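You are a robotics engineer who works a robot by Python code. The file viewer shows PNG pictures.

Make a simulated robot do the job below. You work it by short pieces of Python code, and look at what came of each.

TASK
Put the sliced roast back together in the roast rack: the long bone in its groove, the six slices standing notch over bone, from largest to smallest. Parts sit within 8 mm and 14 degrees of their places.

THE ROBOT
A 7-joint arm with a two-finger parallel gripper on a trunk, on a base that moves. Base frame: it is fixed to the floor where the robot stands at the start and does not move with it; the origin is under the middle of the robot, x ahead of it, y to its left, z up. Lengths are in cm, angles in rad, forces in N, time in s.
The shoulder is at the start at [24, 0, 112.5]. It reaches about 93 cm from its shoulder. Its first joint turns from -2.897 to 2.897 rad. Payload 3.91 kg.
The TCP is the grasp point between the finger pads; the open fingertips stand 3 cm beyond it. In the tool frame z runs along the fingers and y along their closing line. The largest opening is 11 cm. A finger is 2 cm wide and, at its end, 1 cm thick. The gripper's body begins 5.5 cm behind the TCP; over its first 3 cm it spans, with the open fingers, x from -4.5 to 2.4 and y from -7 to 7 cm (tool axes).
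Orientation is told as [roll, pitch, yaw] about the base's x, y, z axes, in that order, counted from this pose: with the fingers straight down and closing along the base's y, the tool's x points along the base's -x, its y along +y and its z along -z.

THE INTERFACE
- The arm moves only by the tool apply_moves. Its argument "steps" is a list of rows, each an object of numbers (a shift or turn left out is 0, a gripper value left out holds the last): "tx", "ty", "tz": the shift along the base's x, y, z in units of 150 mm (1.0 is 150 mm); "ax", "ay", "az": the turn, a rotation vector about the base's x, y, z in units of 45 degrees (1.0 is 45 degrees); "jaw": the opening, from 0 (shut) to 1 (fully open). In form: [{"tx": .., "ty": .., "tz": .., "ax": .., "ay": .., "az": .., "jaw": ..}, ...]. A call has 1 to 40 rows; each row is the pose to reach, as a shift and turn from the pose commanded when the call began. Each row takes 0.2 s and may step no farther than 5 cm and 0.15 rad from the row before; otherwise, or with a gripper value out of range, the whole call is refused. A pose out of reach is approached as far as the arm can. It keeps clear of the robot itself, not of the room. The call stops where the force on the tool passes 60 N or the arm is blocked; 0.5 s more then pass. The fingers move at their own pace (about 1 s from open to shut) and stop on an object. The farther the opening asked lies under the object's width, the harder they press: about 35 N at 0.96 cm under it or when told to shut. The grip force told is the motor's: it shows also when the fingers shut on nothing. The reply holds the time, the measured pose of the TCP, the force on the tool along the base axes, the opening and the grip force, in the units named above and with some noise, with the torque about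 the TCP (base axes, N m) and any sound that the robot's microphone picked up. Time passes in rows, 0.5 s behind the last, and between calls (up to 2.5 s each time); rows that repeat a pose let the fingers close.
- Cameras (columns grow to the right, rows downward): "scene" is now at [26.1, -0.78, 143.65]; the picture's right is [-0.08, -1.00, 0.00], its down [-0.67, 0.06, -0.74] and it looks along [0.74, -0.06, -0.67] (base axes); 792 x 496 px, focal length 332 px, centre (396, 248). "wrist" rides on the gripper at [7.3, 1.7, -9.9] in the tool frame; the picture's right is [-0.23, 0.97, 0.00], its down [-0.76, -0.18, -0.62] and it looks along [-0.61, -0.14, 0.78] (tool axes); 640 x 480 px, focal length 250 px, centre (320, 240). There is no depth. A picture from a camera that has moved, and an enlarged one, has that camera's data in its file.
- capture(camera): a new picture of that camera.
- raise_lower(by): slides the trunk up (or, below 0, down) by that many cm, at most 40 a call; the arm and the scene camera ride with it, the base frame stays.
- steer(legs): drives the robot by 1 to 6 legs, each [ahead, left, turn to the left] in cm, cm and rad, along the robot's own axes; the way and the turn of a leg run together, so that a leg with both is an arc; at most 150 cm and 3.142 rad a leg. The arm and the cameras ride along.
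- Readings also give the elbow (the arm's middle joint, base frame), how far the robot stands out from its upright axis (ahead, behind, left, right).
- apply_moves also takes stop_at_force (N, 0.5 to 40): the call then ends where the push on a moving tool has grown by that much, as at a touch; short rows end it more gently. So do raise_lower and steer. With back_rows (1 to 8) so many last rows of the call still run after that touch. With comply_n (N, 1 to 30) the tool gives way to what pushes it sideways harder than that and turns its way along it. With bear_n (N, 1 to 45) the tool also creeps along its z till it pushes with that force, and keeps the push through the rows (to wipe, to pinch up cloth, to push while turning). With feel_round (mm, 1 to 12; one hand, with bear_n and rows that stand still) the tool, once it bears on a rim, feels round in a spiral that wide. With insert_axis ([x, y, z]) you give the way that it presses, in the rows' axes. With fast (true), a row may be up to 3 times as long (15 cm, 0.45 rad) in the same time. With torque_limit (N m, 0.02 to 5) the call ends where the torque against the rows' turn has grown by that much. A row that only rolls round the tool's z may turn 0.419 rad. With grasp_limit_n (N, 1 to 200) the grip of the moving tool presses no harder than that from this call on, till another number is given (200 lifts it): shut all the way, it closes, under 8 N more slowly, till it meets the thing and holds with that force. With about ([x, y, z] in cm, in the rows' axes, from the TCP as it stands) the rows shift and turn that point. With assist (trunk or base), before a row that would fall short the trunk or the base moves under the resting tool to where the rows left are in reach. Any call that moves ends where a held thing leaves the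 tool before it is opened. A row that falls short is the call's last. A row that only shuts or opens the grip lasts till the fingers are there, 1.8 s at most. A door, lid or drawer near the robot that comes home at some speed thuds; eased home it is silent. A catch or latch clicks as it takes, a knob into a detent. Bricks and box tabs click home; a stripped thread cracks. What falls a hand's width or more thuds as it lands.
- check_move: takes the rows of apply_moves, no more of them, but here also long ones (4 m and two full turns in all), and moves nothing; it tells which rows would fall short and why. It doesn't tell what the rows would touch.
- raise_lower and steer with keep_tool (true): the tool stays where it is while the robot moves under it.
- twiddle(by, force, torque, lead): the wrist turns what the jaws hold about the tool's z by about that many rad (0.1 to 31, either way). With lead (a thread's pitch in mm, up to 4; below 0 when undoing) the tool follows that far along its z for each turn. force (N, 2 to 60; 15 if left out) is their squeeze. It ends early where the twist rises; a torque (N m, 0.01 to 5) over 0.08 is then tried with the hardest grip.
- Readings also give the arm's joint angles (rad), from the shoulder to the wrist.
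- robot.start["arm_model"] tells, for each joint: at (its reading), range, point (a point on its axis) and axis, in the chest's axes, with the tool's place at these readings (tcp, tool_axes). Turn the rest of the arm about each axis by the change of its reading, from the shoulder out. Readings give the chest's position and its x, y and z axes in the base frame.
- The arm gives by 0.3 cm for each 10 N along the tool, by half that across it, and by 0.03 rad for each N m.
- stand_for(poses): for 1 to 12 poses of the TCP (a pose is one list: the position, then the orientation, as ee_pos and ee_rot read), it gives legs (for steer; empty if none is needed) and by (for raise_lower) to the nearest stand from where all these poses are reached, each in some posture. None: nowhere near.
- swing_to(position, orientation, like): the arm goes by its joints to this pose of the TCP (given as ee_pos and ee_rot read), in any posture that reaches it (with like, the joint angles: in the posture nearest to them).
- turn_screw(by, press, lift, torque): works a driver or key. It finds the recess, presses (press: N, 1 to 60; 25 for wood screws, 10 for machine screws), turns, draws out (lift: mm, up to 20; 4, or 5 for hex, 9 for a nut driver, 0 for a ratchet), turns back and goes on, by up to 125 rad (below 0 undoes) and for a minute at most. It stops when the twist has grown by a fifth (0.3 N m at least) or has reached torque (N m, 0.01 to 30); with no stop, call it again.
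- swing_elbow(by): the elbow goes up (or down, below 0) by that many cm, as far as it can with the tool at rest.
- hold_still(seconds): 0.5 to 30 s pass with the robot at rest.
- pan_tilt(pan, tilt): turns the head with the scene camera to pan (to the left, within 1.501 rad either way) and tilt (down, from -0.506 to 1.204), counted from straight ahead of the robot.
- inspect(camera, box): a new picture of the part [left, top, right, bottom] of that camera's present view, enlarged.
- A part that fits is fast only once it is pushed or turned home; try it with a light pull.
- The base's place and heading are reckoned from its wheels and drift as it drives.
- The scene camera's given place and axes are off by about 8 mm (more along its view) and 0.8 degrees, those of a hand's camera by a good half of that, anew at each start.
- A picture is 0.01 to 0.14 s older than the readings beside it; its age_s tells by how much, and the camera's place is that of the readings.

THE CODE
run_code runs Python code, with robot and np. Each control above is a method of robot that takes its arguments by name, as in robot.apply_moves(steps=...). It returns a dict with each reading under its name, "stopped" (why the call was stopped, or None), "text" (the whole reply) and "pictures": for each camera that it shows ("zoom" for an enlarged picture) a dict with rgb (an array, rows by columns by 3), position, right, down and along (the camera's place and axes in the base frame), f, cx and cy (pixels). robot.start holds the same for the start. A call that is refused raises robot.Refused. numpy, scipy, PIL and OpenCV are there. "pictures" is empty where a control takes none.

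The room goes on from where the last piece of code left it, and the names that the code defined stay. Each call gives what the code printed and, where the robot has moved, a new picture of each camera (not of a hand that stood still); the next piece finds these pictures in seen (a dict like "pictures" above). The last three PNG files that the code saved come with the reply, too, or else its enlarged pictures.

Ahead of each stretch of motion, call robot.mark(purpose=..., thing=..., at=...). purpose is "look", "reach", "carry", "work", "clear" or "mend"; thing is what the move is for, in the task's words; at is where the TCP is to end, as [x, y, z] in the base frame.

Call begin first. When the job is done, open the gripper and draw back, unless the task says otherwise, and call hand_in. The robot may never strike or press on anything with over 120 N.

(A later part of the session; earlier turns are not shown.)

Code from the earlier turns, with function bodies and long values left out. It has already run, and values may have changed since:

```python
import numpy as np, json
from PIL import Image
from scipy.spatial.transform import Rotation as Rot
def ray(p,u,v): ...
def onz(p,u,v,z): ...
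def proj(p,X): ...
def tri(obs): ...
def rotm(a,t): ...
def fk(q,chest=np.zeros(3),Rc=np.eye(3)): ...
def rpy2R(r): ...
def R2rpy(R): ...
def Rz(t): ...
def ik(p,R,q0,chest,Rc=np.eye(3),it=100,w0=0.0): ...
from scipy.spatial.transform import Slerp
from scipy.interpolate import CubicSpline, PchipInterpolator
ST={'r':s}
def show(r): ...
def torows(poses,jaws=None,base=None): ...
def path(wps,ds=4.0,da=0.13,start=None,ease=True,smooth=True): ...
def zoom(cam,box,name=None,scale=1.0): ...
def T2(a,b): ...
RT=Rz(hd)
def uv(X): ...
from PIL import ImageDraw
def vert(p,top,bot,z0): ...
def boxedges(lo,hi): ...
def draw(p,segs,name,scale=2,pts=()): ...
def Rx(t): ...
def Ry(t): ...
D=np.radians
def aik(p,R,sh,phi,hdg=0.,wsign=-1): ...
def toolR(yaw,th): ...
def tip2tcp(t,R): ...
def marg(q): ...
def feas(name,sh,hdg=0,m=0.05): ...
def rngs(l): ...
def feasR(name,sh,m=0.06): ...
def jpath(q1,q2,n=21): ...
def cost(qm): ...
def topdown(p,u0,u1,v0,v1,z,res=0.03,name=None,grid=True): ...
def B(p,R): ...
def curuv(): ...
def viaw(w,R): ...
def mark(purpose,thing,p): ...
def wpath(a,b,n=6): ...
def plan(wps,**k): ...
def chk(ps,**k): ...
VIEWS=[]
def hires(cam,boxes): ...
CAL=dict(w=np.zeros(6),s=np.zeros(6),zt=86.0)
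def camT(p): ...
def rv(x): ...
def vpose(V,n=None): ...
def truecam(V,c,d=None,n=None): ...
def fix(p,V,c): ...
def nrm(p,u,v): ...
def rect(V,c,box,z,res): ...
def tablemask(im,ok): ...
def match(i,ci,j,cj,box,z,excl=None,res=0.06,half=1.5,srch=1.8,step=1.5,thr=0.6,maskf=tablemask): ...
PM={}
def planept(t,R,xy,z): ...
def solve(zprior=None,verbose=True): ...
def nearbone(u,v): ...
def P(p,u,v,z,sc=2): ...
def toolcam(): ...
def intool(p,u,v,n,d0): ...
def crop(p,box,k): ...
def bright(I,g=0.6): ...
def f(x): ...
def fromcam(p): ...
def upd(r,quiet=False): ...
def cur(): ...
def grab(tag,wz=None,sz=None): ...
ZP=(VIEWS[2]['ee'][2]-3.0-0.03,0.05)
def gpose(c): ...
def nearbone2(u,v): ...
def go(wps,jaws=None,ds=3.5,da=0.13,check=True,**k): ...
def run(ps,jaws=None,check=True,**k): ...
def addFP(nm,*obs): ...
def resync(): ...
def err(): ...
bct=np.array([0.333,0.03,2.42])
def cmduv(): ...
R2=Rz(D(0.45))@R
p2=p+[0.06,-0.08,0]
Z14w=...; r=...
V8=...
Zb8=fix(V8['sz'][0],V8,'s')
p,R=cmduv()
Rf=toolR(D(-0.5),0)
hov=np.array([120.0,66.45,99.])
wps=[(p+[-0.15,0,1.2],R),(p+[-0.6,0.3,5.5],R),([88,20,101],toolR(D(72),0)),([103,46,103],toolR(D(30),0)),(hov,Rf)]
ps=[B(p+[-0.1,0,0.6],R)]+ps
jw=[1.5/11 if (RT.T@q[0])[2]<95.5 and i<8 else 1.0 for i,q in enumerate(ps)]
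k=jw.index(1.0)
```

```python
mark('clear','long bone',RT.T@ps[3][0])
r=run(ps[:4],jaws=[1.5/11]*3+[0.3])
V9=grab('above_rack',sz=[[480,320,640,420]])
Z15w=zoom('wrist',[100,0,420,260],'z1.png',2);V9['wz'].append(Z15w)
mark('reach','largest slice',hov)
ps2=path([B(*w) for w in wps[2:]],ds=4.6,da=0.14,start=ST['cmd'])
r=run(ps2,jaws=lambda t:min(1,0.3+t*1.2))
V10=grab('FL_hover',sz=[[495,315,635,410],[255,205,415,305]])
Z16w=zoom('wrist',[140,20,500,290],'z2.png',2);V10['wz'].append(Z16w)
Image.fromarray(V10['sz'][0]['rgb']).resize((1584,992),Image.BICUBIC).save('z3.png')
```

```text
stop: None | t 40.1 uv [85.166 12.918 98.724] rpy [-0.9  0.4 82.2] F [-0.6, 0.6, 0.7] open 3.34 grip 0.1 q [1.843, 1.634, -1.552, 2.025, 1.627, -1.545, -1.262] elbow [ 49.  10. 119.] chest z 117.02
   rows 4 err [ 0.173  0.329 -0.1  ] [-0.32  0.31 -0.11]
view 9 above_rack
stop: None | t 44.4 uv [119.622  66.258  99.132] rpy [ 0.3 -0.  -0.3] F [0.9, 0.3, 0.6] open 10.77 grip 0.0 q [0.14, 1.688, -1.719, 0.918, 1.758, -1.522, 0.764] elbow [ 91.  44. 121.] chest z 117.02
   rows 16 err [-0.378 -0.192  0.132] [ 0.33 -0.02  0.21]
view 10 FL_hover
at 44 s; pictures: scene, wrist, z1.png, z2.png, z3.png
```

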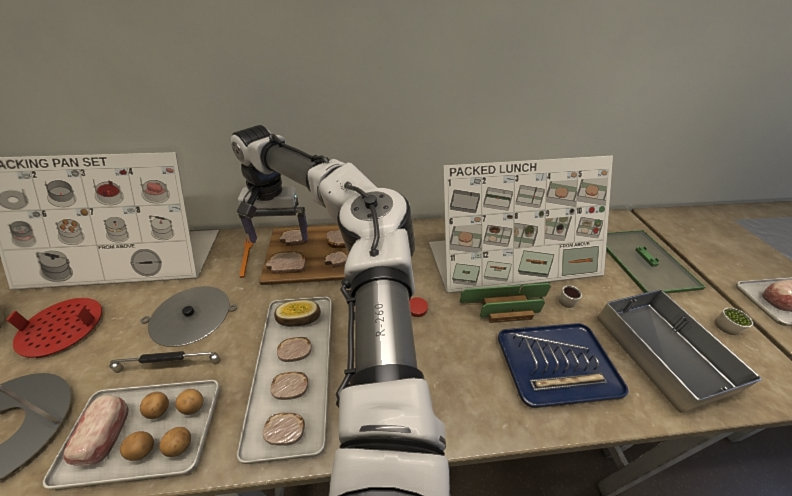

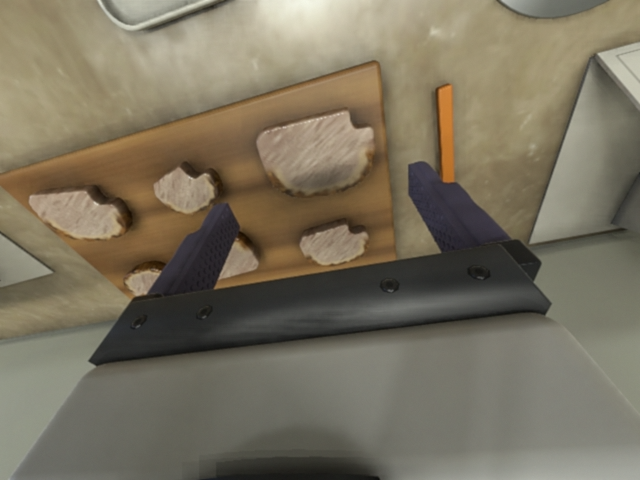

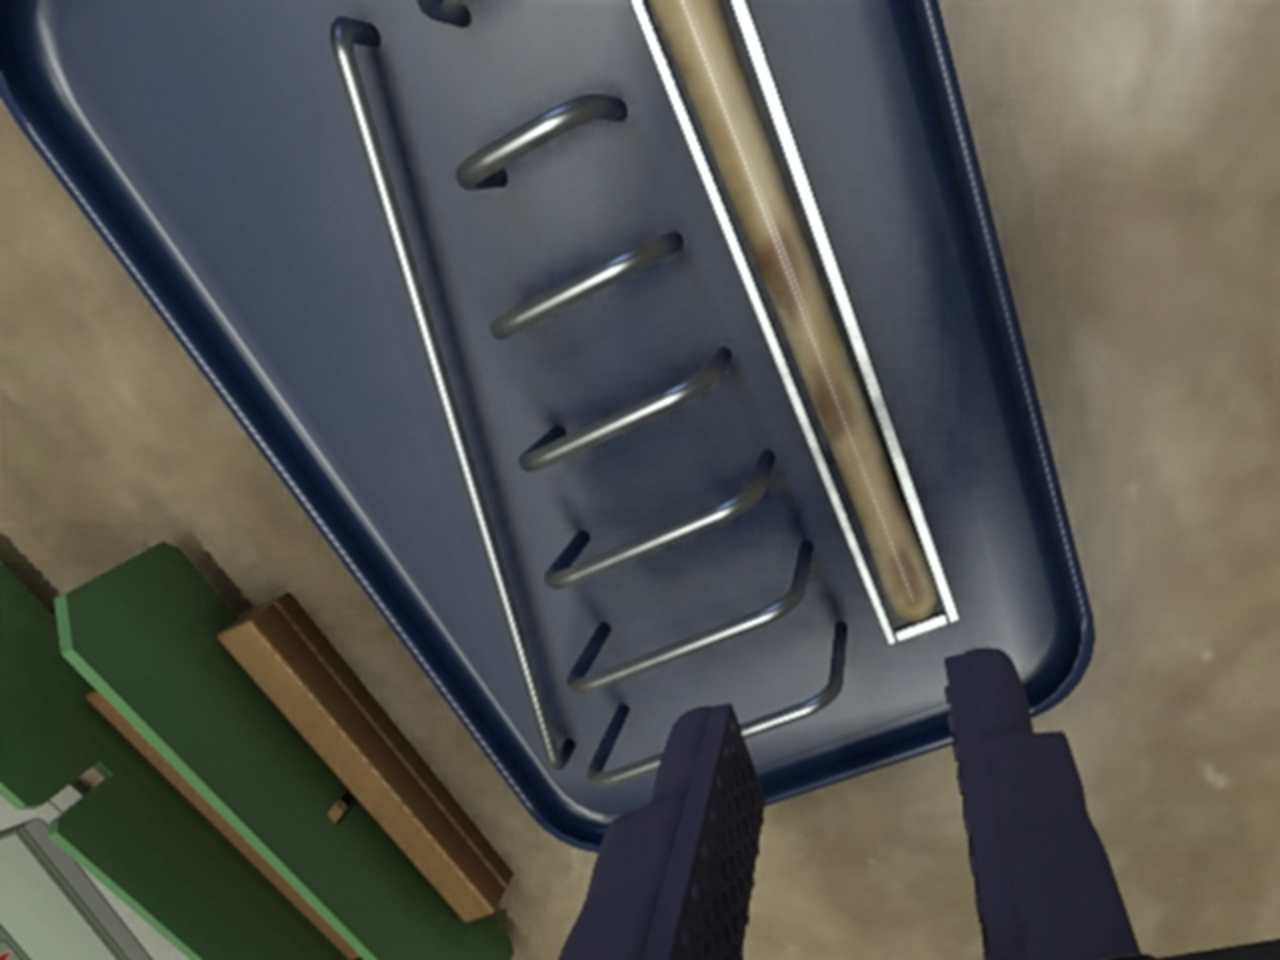

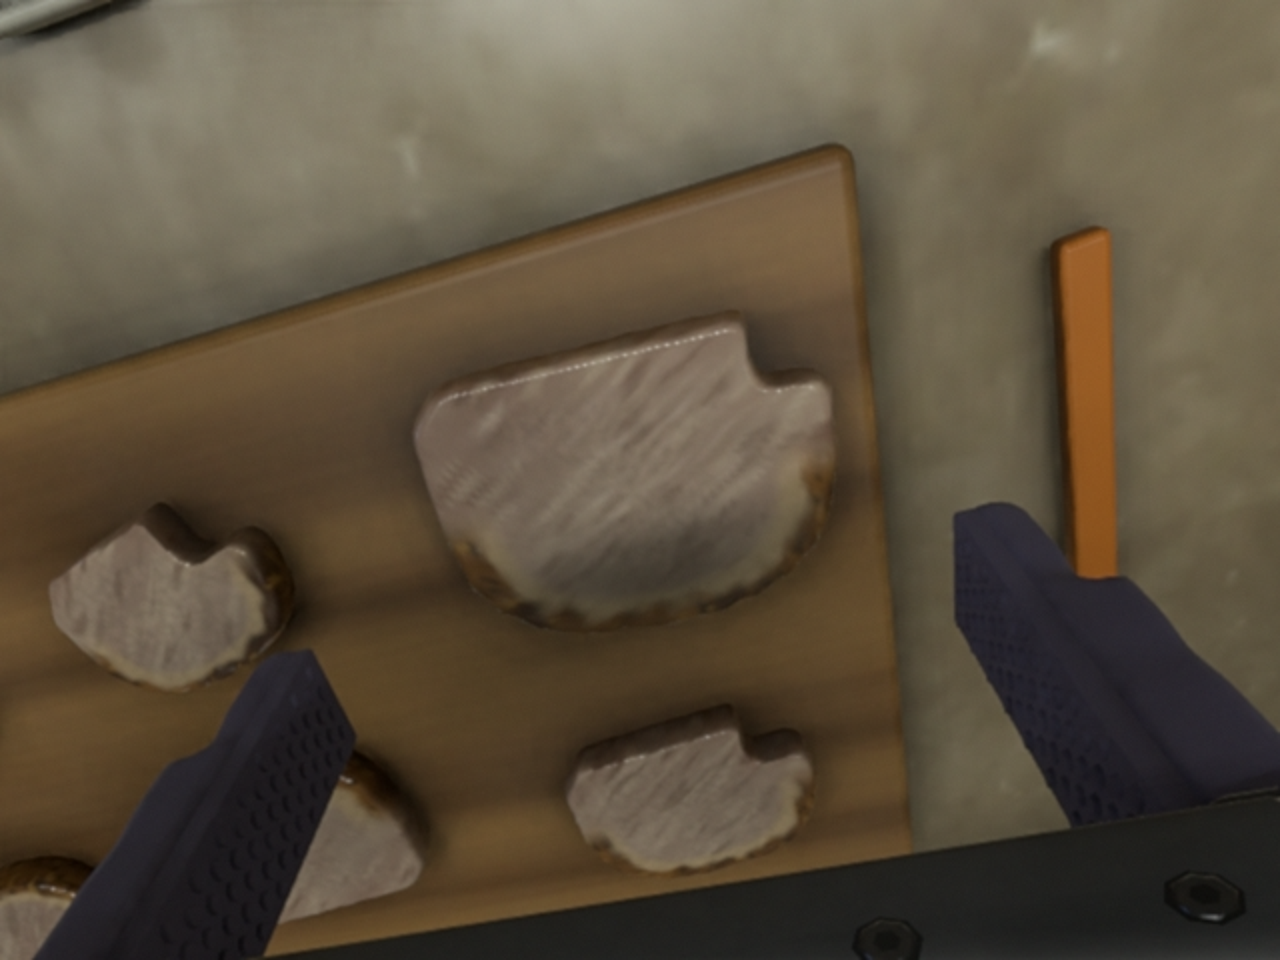

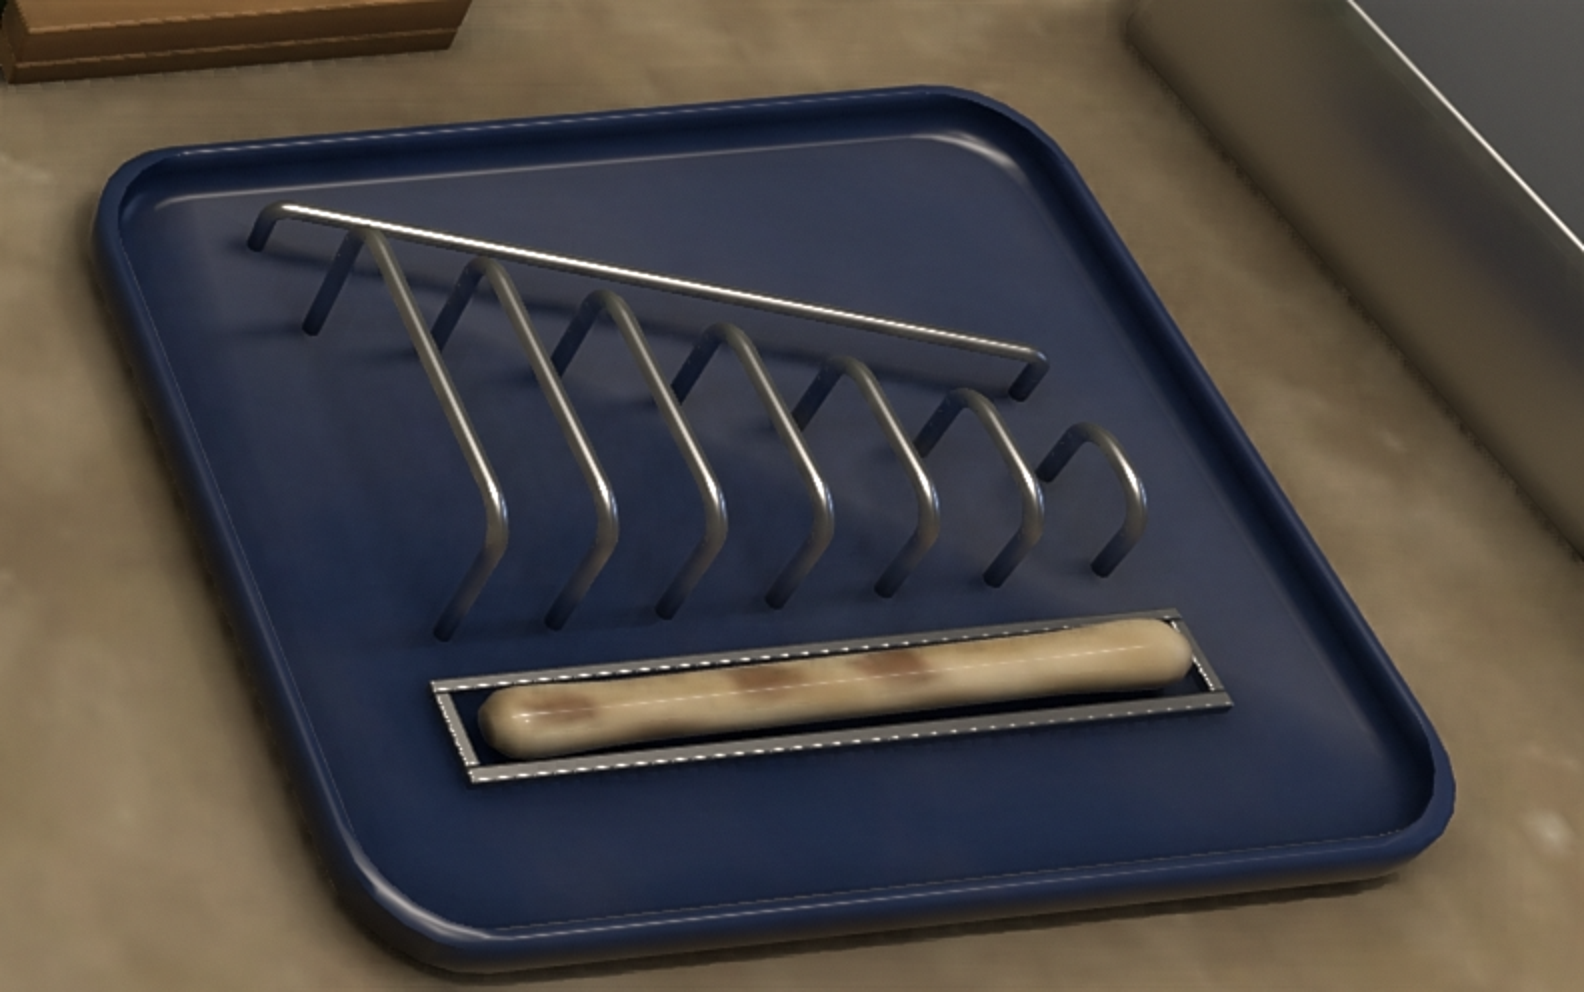

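```python
Z8B=V8['sz'][0];Z10r=V10['sz'][0]
for k in [(10,'w',8,'s')]:
    PM[k+('t',)]=match(*k,(100,130,30,90),CAL['zt'],srch=0.9,half=1.2,step=1.2,excl=lambda u,v:u>112.5 and v<75)
for k in [(8,'s',0,'s'),(10,'s',0,'s'),(9,'w',0,'s'),(9,'w',4,'w')]:
    PM[k+('t',)]=match(*k,(70,112,-8,58),CAL['zt'],excl=lambda u,v:nearbone(u,v) or nearbone2(u,v),srch=0.6,half=1.2,step=1.8)
for nm,a,b in [('FLflat',(159,623),(741,323)),('BLflat',(300,345),(735,725)),('FMflat',(765,565),(139,521))]:
    addFP(nm,(8,'s',Z8B,*a,2),(10,'w',Z16w,*b,2))
for nm,a,b in [('frBL2',(430,683),(890,644)),('frFL2',(470,779),(957,618)),('g0',(442,633),(840,627)),('g1',(554,622),(806,547)),('g2',(665,611),(766,458)),('g3',(775,601),(724,356)),('g4',(884,590),(674,241)),('g5',(993,579),(617,109)),('gb0',(311,327),(623,710)),('railL2',(256,244),(567,745)),('railR2',(1018,394),(370,37))]:
    addFP(nm,(10,'s',Z10r,*a,2),(9,'w',Z15w,*b,2))
pts=solve(ZP)
for k,v in pts.items(): print(k,v)
```

```text
w [ 0.16   0.41  -0.634 -0.001  0.002 -0.004] +- [0.021 0.023 0.035 0.001 0.001 0.001]
s [-0.153  0.14  -0.033  0.004  0.012 -0.018] +- [0.101 0.122 0.079 0.002 0.001 0.001]
zt,zb [85.99 87.49] [0.032 0.501]
{'prior': (14, 0.93), 'noise': (96, 0.51), (0, 'w', 1, 'w', 't'): (266, 0.23), (0, 'w', 0, 's', 't'): (202, 0.21), (1, 'w', 0, 's', 't'): (164, 0.25), (0, 's', 1, 's', 't'): (422, 0.13), (2, 'w', 1, 'w', 't'): (92, 0.51), (2, 'w', 0, 'w', 't'): (84, 0.48), (2, 'w', 0, 's', 't'): (82, 0.29), (2, 's', 0, 's', 't'): (372, 0.12), (4, 'w', 1, 'w', 't'): (76, 0.31), (4, 'w', 0, 'w', 't'): (84, 0.37), (4, 'w', 0, 's', 't'): (134, 0.19), (4, 's', 0, 's', 't'): (436, 0.16), (6, 'w', 0, 's', 't'): (22, 0.7), (6, 's', 0, 's', 't'): (440, 0.15), (5, 'w', 4, 'w', 't'): (120, 0.41), (5, 'w', 0, 's', 't'): (126, 0.35),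 (10, 'w', 8, 's', 't'): (172, 0.28), (8, 's', 0, 's', 't'): (412, 0.19), (10, 's', 0, 's', 't'): (230, 0.28), (9, 'w', 0, 's', 't'): (42, 0.6), (9, 'w', 4, 'w', 't'): (10, 0.78), 'boneL': (8, 0.36), 'boneR': (8, 0.93), 'frBR': (6, 0.16), 'frFR': (6, 0.48), 'frBL': (4, 0.43), 'f6': (6, 0.22), 'f5': (6, 0.25), 'f4': (6, 0.31), 'f3': (4, 0.45), 'b0': (4, 0.27), 'railR': (6, 0.31), 'FLflat': (4, 0.26), 'BLflat': (4, 0.83), 'FMflat': (4, 0.17), 'frBL2': (4, 0.1), 'frFL2': (4, 0.3), 'g0': (4, 0.1), 'g1': (4, 0.07), 'g2': (4, 0.32), 'g3': (4, 0.11), 'g4': (4, 0.09), 'g5': (4, 0.05), 'gb0': (4, 0.08), 'railL2': (4, 0.54), 'railR2': (4, 0.23), 'tool': (18, 1.03)}
boneL [86.866 44.2   86.578]
boneR [82.882 32.401 86.638]
frBR [85.453  0.599 86.886]
frFR [83.612  0.572 86.879]
frBL [85.173 15.3   86.762]
f6 [86.522  1.374 86.509]
f5 [86.507  3.567 86.508]
f4 [86.459  5.769 86.518]
f3 [86.415  7.964 86.511]
b0 [92.771 14.702 86.485]
railR [90.213  1.048 86.53 ]
FLflat [116.851  69.351  88.949]
BLflat [126.968  67.5    89.198]
FMflat [117.773  54.566  89.08 ]
frBL2 [85.396 15.309 86.779]
frFL2 [83.591 15.261 86.736]
g0 [86.484 14.55  86.468]
g1 [86.513 12.353 86.497]
g2 [86.577 10.151 86.499]
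g3 [86.595  7.952 86.492]
g4 [86.653  5.743 86.471]
g5 [86.704  3.527 86.467]
gb0 [92.95  14.687 86.536]
railL2 [94.968 15.105 86.52 ]
railR2 [90.427  1.036 86.512]
at 44 s; pictures: none, as the robot has not moved
```

```python
def td(V,c,box,z,res=0.02,name=None,marks=()):
    im,ok,_=rect(V,c,box,z,res);I=bright(Image.fromarray(im),0.8);d=ImageDraw.Draw(I);u0,u1,v0,v1=box
    for u in range(int(np.ceil(u0)),int(u1)+1):
        for v in range(int(np.ceil(v0)),int(v1)+1):
            x=(v1-v)/res;y=(u1-u)/res;d.ellipse([x-1,y-1,x+1,y+1],fill='cyan')
        d.text((2,(u1-u)/res-5),str(u),fill='white')
    for v in range(int(np.ceil(v0)),int(v1)+1): d.text(((v1-v)/res-6,2),str(v),fill='white')
    for m in marks:
        m=np.array(m);d.line([((v1-q[1])/res,(u1-q[0])/res) for q in m],fill='lime',width=1)
    if name:I.save(name)
    return I
def side(ims,name):
    I=Image.new('RGB',(sum(i.width for i in ims),max(i.height for i in ims)));x=0
    for i in ims:I.paste(i,(x,0));x+=i.width
    I.save(name)
V10['wz'].append(zoom('wrist',[240,90,390,205]))
side([td(V10,'w',(114,126,60,73),89.0,0.016),td(V8,'s',(114,126,60,73),89.0,0.016)],'z1.png')
td(V8,'s',(114,135,36,73),89.0,0.025,'z2.png');
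```

```text
at 44 s; pictures: z1.png, z2.png
```

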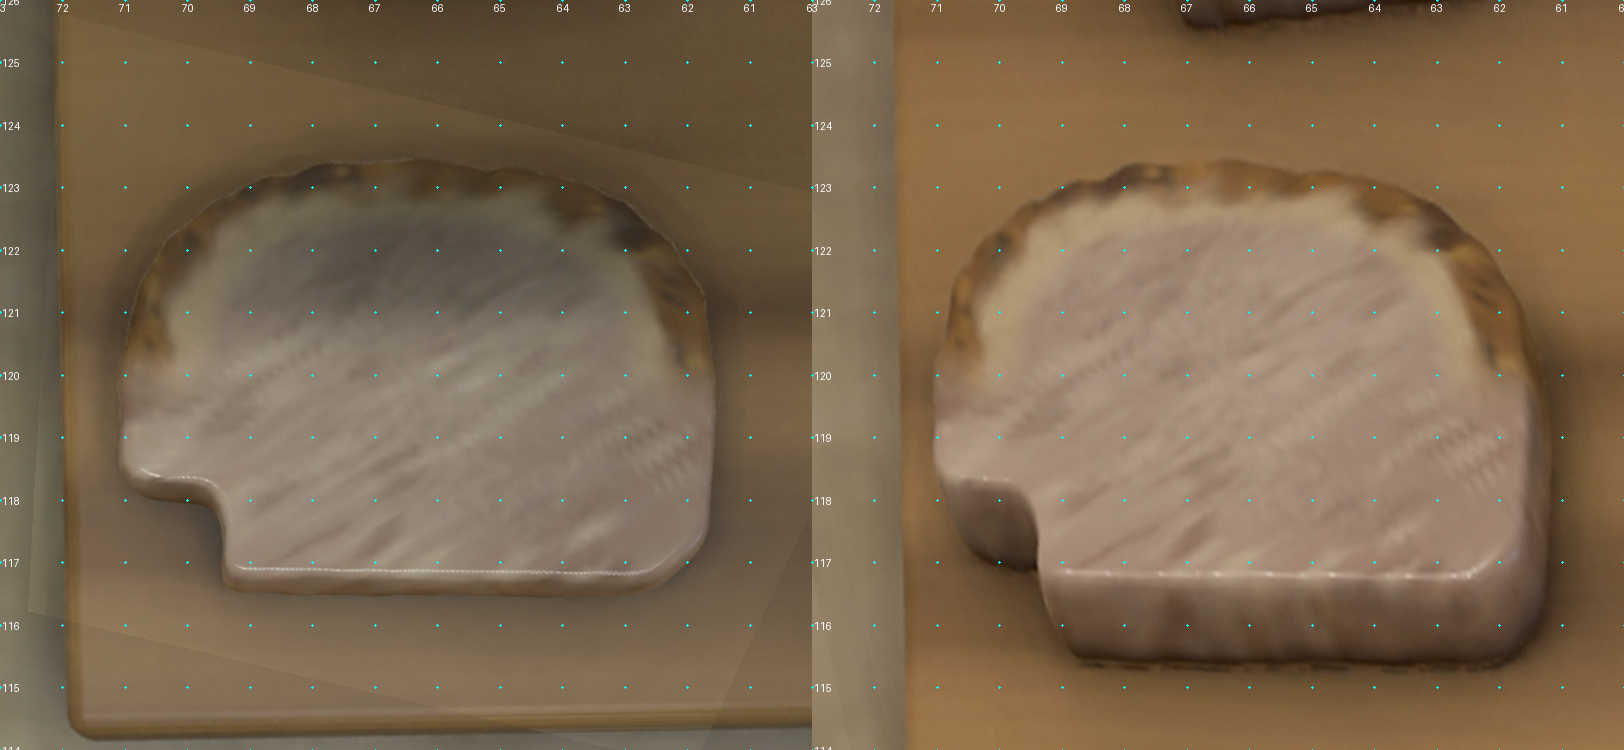

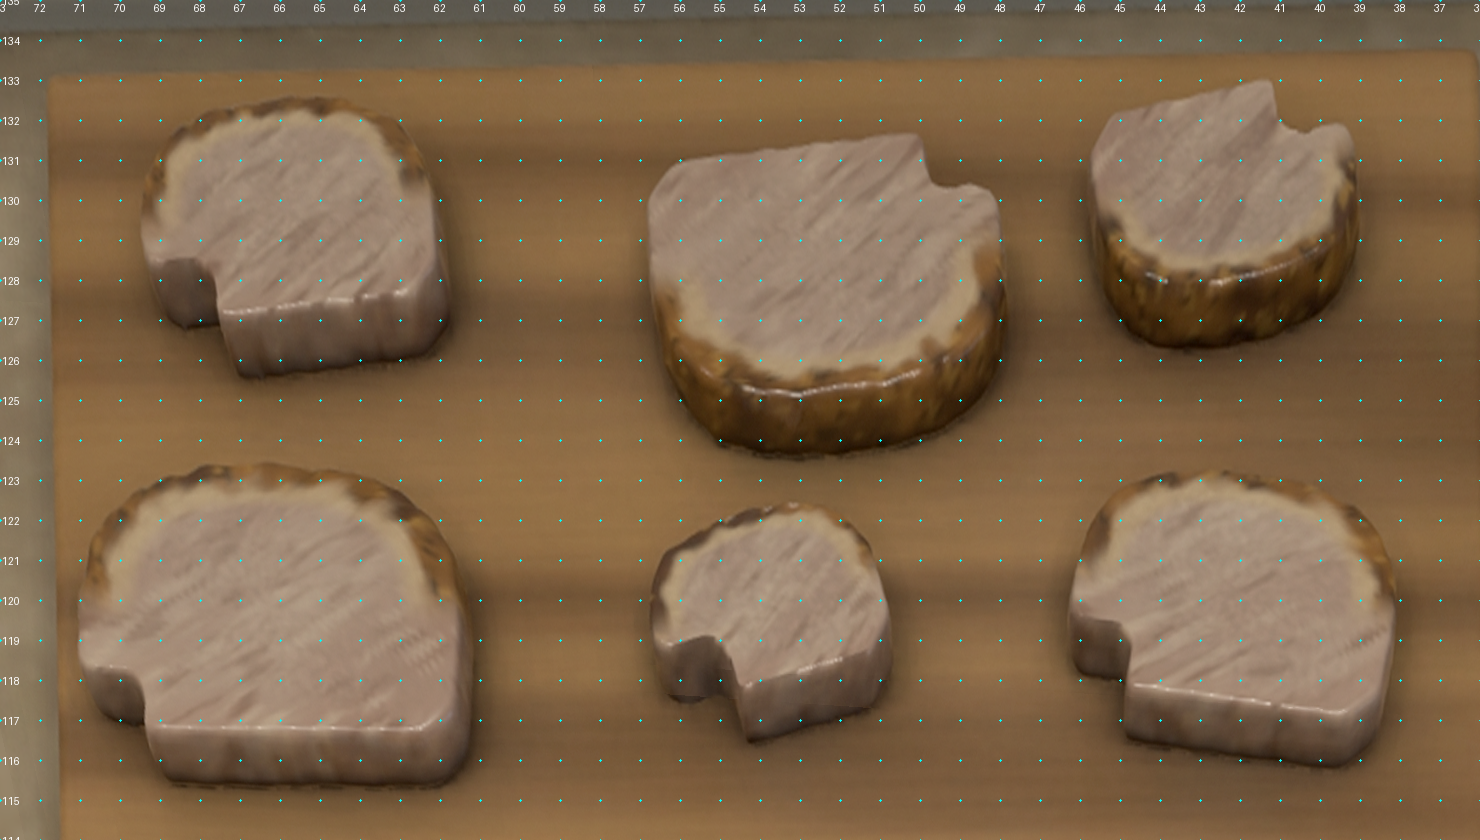

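```python
RK=dict(o=np.array([86.49,14.555,86.47]),yaw=D(1.15),pitch=2.203,H=[4.1,4.1,3.8,3.5,3.2,2.9,2.55],Wd=[6.47-0.75*i for i in range(7)],rad=0.9,rail=1.2)
def rk(a,i,h):
    """rack point: a behind the hoops' front legs, i hoop index, h over the floor"""
    return RK['o']+Rz(RK['yaw'])@np.array([a,-i*RK['pitch'],h])
def wires():
    L=[]
    for i in range(7):
        H,W,r_=RK['H'][i],RK['Wd'][i],RK['rad']
        q=[(0,0)]+[(r_-r_*np.cos(t),H-r_+r_*np.sin(t)) for t in np.linspace(0,np.pi/2,6)]+[(W-r_+r_*np.sin(t),H-r_+r_*np.cos(t)) for t in np.linspace(0,np.pi/2,6)]+[(W,0)]
        L.append([rk(a,i,h) for a,h in q])
    L.append([rk(8.48,-.17,0),rk(8.48,-.17,RK['rail']),rk(3.67,6.17,RK['rail']),rk(3.67,6.17,0)])
    L.append([rk(a,i,.33) for a,i in [(-1.08,-.345),(-2.9,-.345),(-2.9,6.345),(-1.08,6.345),(-1.08,-.345)]])
    return L
def overlay(p,V,c,lines,name,scale=2,col='red',crop=None):
    q=fix(p,V,c);im=bright(Image.fromarray(p['rgb']),0.8).resize((int(p['rgb'].shape[1]*scale),int(p['rgb'].shape[0]*scale)),Image.BICUBIC);d=ImageDraw.Draw(im)
    for l in lines: d.line([tuple(x) for x in proj(q,np.array(l)@RT.T)*scale],fill=col,width=1)
    if name: im.save(name)
    return im
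overlay(Z10r,V10,'s',wires(),'z1.png');overlay(Z15w,V9,'w',wires(),'z2.png');overlay(Z14w,V8,'w',wires(),'z3.png');
```

```text
at 44 s; pictures: z1.png, z2.png, z3.png
```

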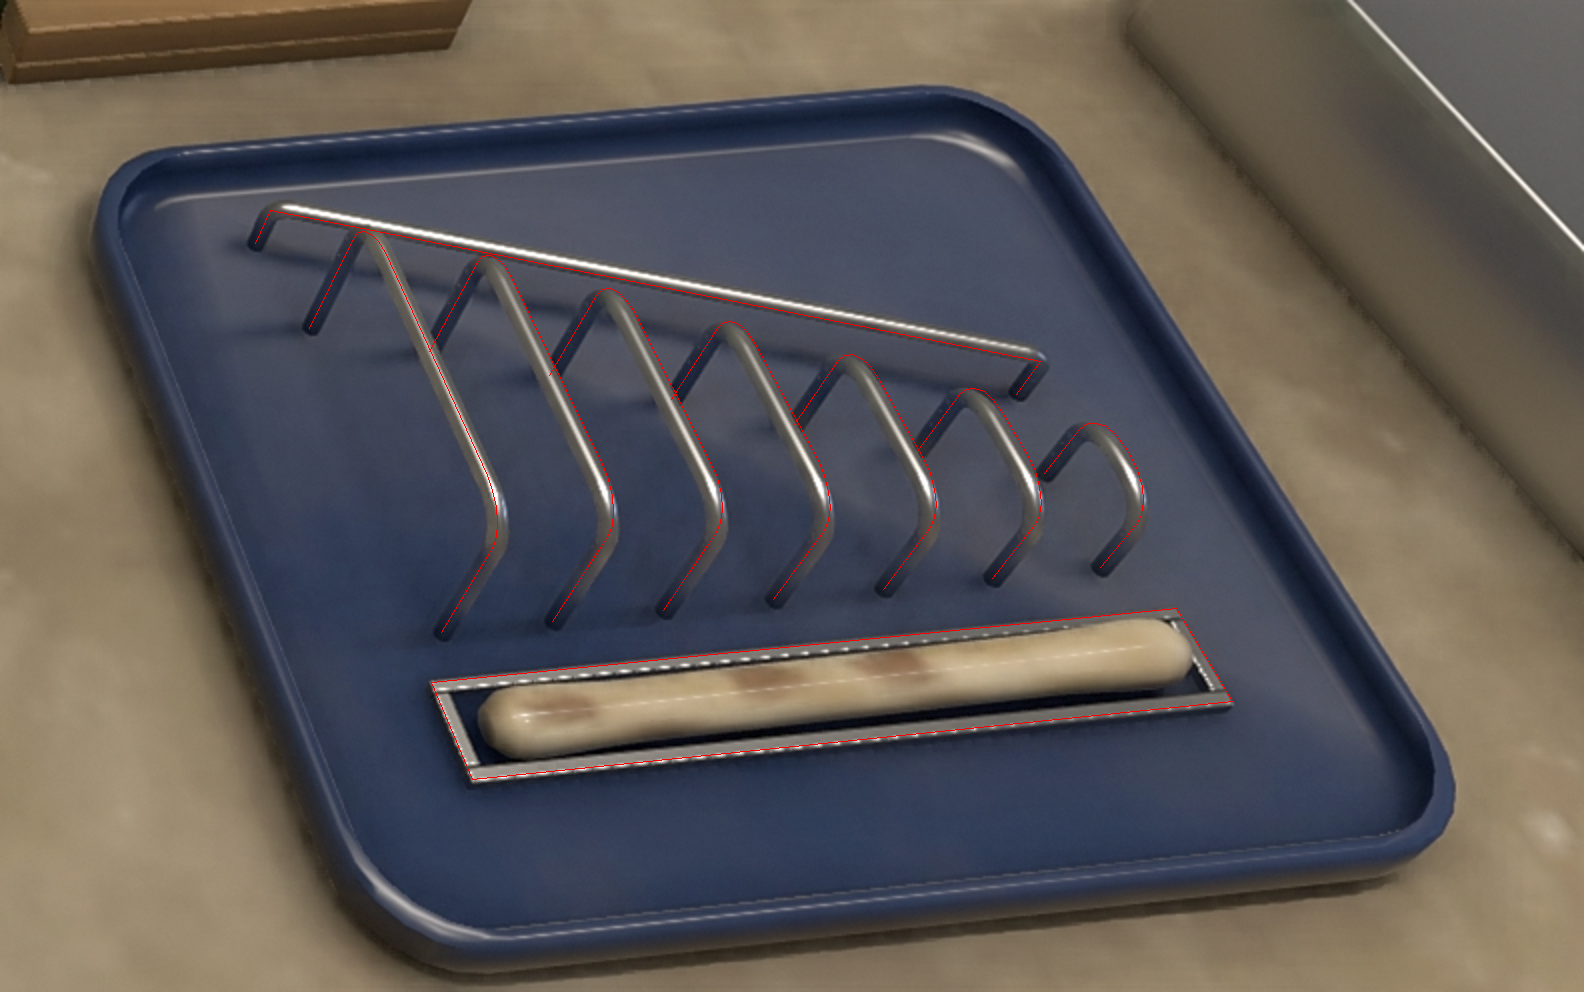

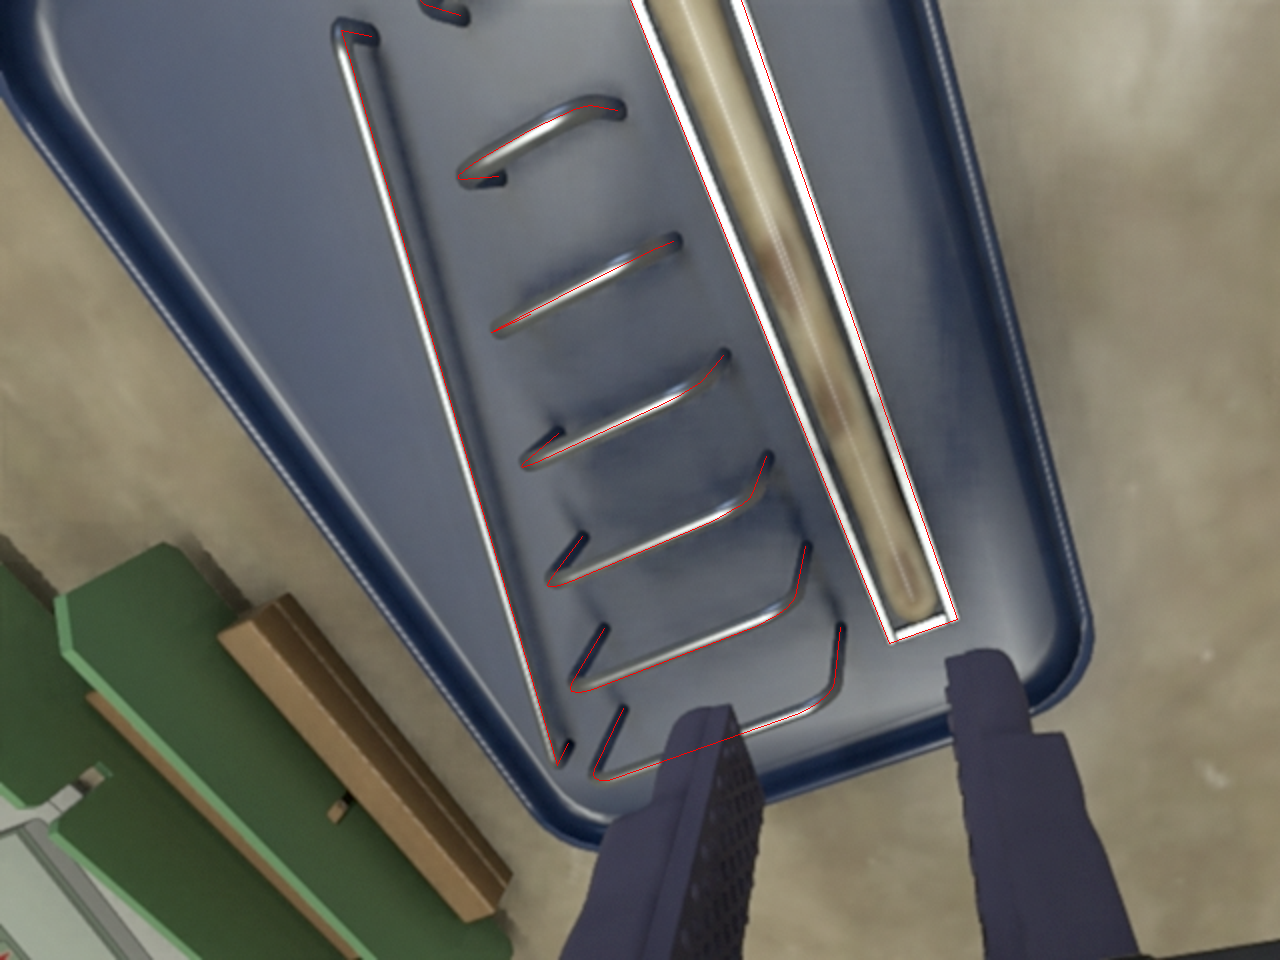

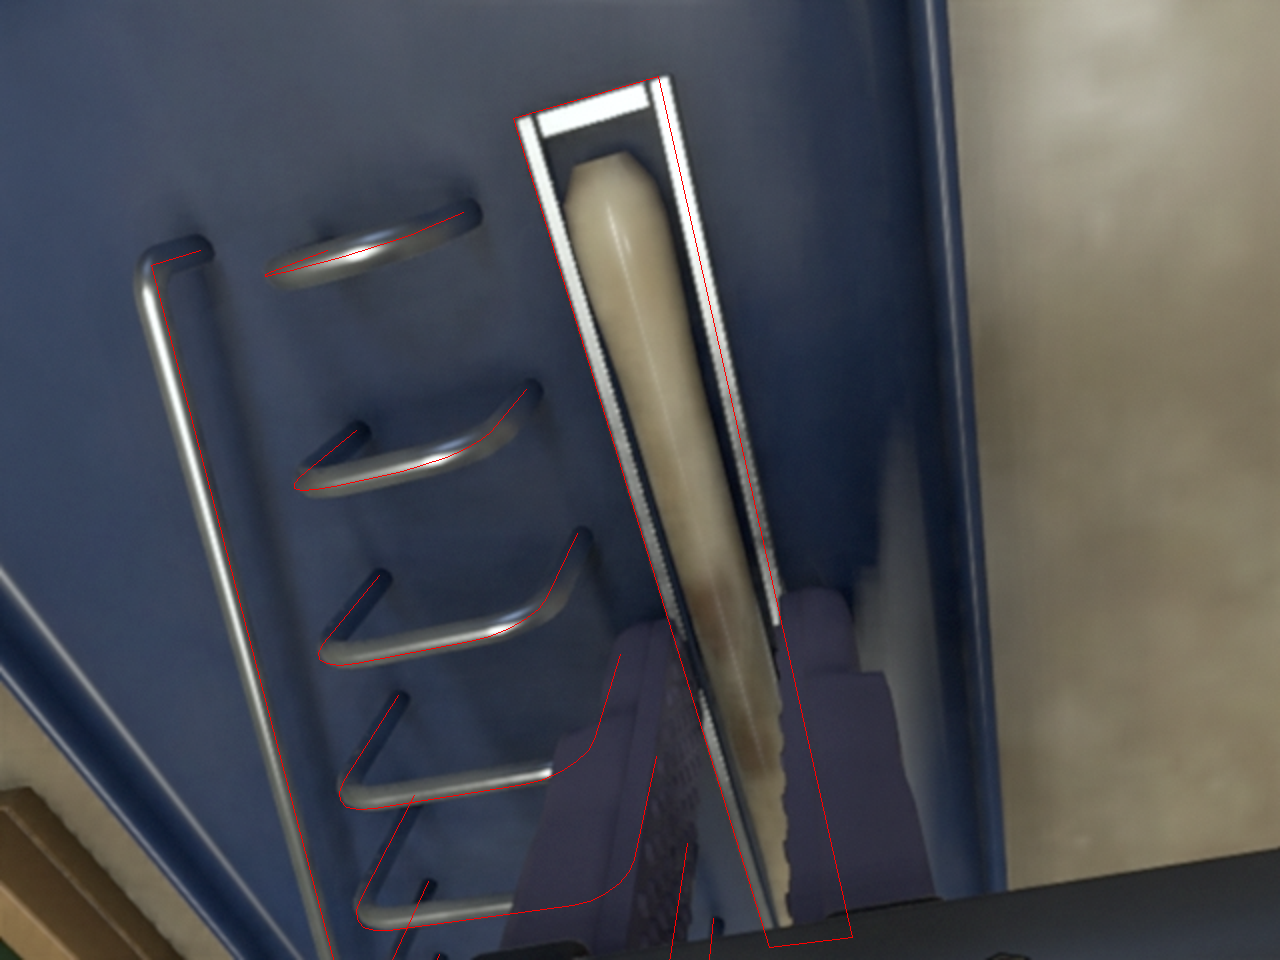

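```python
RK['H']=[4.05,3.95,3.65,3.35,3.05,2.75,2.45];RK['rail']=1.3
def path(wps,ds=4.0,da=0.13,start=None,ease=True,smooth=True):
    W=[start if start is not None else cur()]+[(np.array(p,float),R) for p,R in wps]
    P_=np.array([w[0] for w in W]);Rs=Rot.from_matrix(np.array([w[1] for w in W]))
    seg=[max(np.linalg.norm(P_[i+1]-P_[i])/ds,(Rs[i+1]*Rs[i].inv()).magnitude()/da,1e-3) for i in range(len(W)-1)]
    T=np.r_[0,np.cumsum(seg)];tt=np.linspace(0,T[-1],800)
    PP=PchipInterpolator(T,P_)(tt) if smooth and len(W)>2 else np.array([np.interp(tt,T,P_[:,k]) for k in range(3)]).T
    sl=Slerp(T,Rs);RR=sl(np.clip(tt,0,T[-1]))
    dl=np.maximum(np.linalg.norm(np.diff(PP,axis=0),axis=1)/ds,(RR[1:]*RR[:-1].inv()).magnitude()/da)+1e-9
    L=np.r_[0,np.cumsum(dl)]
    if ease and L[-1]>1.3:
        n=max(0,int(np.ceil(L[-1]-2.25)));w=np.r_[.3,.7,np.ones(n),.7,.4,.15] if L[-1]>2.25 or True else None
    else: w=np.ones(max(1,int(np.ceil(L[-1]))))
    ts=np.interp(np.cumsum(w)/w.sum()*L[-1],L,tt)
    return [(np.array([np.interp(t,tt,PP[:,k]) for k in range(3)]),sl(min(t,T[-1])).as_matrix()) for t in ts]
def touch(p,R,z_hi,z_lo,step=0.13,F=2.5,first=None):
    """guarded descent of the TCP at p[:2] (uv) from z_hi to z_lo"""
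    zs=list(first or [])+list(np.arange(z_hi,z_lo,-step))
    return run([B(np.r_[p[:2],z],R) for z in zs],stop_at_force=F)
Rf=toolR(D(-0.7),0);g=np.array([119.7,66.33,90.45])
mark('reach','largest slice',g)
r=go([(g+[0,0,2.3],Rf)],jaws=1.0,ds=3)
e=err();print(r['opening'])
if np.abs(e[:2]).max()<0.45 and r['opening']>10.8:
    r=touch(g-e,Rf,g[2]+0.35,g[2]-0.5,first=[g[2]+1.8,g[2]+1.3,g[2]+.9,g[2]+.6])
    if r['stopped'] and curuv()[0][2]<90.8:
        r=upd(robot.apply_moves(steps=[dict(jaw=0.0)],grasp_limit_n=20));resync()
        V11=grab('FL_grip',wz=[[170,80,470,305],[160,0,480,240]])
        Image.fromarray(V11['wz'][0]['rgb']).resize((1280,960),Image.BICUBIC).save('z1.png')
```

```text
stop: None | t 45.8 uv [119.695  66.386  92.894] rpy [ 0.4  0.1 -0.8] F [-0.2, -0.5, 0.3] open 10.77 grip 0.0 q [0.133, 1.639, -1.792, 0.918, 1.766, -1.435, 0.773] elbow [ 91.  44. 117.] chest z 116.01
   rows 5 err [-0.005  0.056  0.144] [ 0.41  0.1  -0.12]
10.77
at 46 s; pictures: scene, wrist
```

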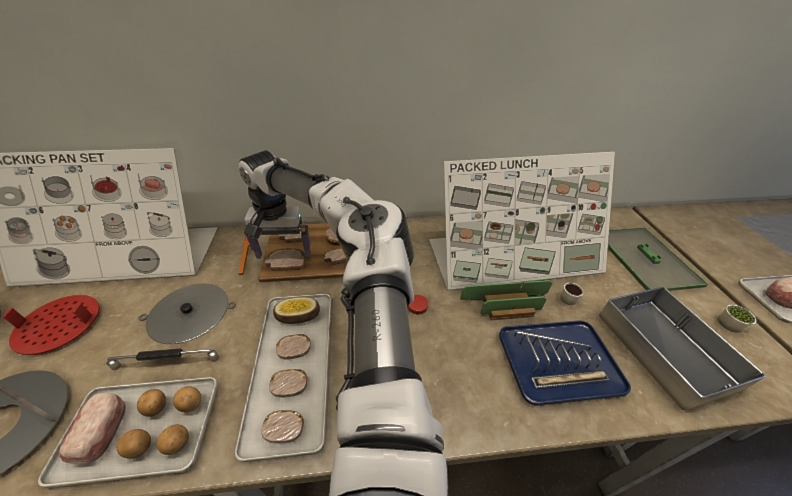

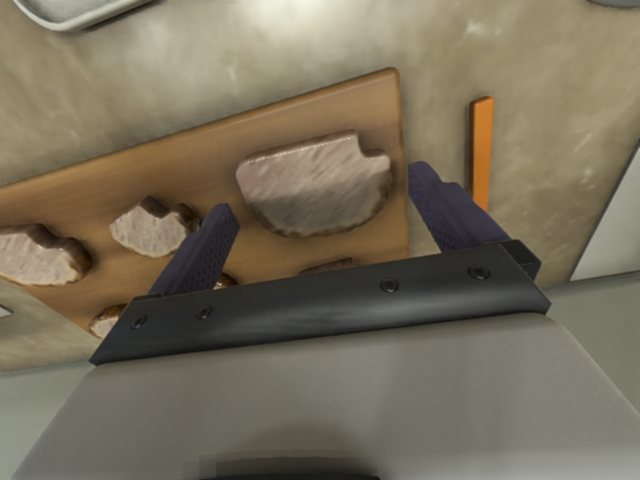

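```python
r=touch(g-e,Rf,g[2]+0.3,g[2]-0.5,first=[g[2]+1.8,g[2]+1.3,g[2]+.85,g[2]+.5])
if r['stopped'] and curuv()[0][2]<90.8:
    r=upd(robot.apply_moves(steps=[dict(jaw=0.0)],grasp_limit_n=20));resync()
    V11=grab('FL_grip',wz=[[170,80,470,305],[160,0,480,240]])
    Image.fromarray(V11['wz'][0]['rgb']).resize((1280,960),Image.BICUBIC).save('z1.png')
```

```text
stop: stopped in row 8: the force on the tool changed by as much as was asked; the commanded pose now lies on the row's line, as far along as the tool got | t 47.8 uv [119.827  66.211  90.512] rpy [ 0.3  0.1 -0.8] F [-0.2, 0.3, -0.2] open 10.97 grip 0.1 q [0.127, 1.599, -1.796, 0.906, 1.737, -1.408, 0.768] elbow [ 91.  44. 116.] chest z 116.01
stop: None | t 49.9 uv [119.703  66.078  90.598] rpy [ 0.3  0.1 -0.8] F [-0.3, 0.3, -1.0] open 9.73 grip 18.1 q [0.131, 1.599, -1.792, 0.908, 1.735, -1.412, 0.768] elbow [ 91.  44. 116.] chest z 116.01
view 11 FL_grip
at 50 s; pictures: scene, wrist, z1.png
```

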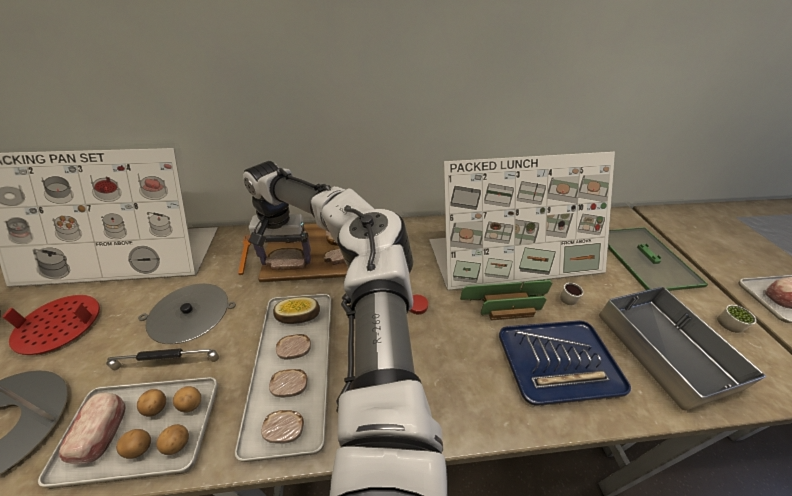

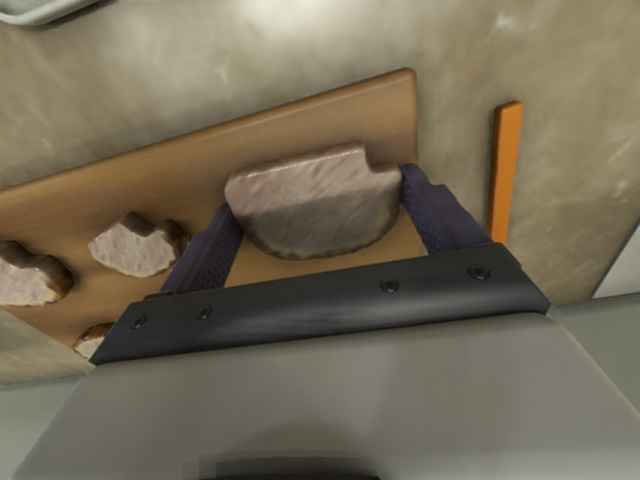

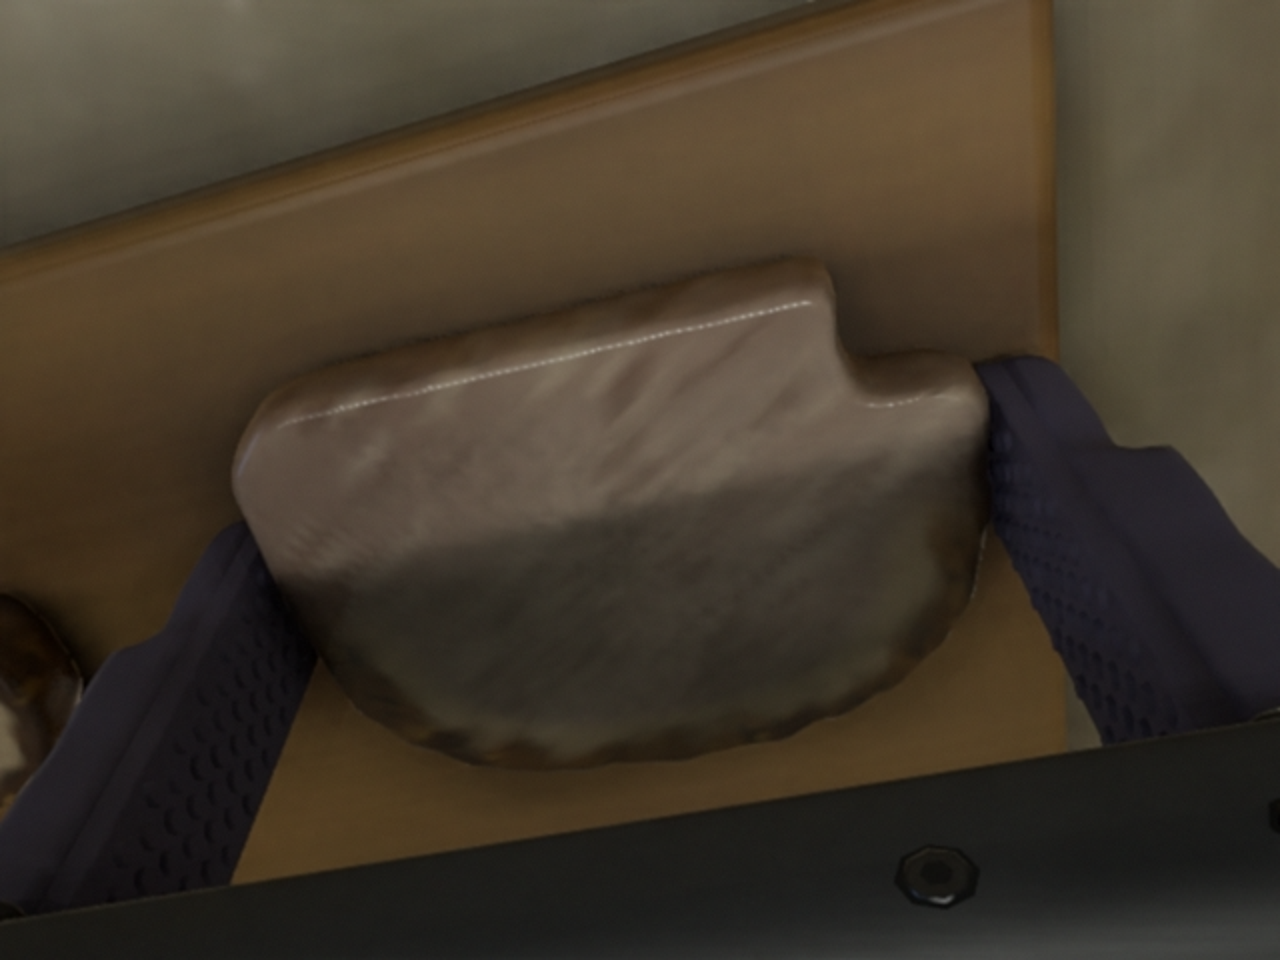

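```python
TH=D(50);ZTAB=85.97;ZB=87.55
Acorner=np.array([-1,0,3.])
def atA(a,R): return (np.array(a,float)-R@Acorner,R)
yawR=D(90)+RK['yaw']
spot=np.array([89.5,30.5])      # where the TCP sets the slice down
def roll_wps(pA0,yaw0,pA1,n=6,lift=None):
    """corner A from pA0 (slice lying) to pA1 (slice upright)"""
    out=[]
    for t in np.linspace(0,1,n+1)[1:]:
        R=toolR(yaw0+(yawR-yaw0)*t,TH-np.pi/2*t);out.append(atA(pA0+(pA1-pA0)*t,R))
    return out
p,R=curuv();Rd=toolR(yawR,0)
carry=[(p+[0,0,3],R),([108,54,98.5],toolR(D(28),0)),([94,35,95.5],toolR(D(80),0)),(np.r_[spot,ZTAB+3.1+0.7],Rd)]
A0=np.r_[spot+[0,0.1],ZTAB+.1]
tilt=[atA(A0+[0,0,.2],toolR(yawR,TH*t)) for t in (.25,.5,.75,1)]
slotA=rk(2.3,0.5,3.0)+[0,0.67,0]
rest=[atA(A0+[0,0,3],toolR(yawR,TH))]+roll_wps(A0+[0,0,3],yawR,slotA+[0,0,5.5])+[atA(slotA,toolR(yawR,TH-np.pi/2))]
allw=carry+tilt+rest
print(robot.check_move(steps=torows([B(*w) for w in allw],base=ST['cmd']))['text'])
Zbx=fix(V10['scene'],V10,'s')
Zbox=zoom('scene',[590,280,770,415],'z1.png',1.5)
```

```text
every row is in reach
at 50 s; pictures: scene, wrist, z1.png
```

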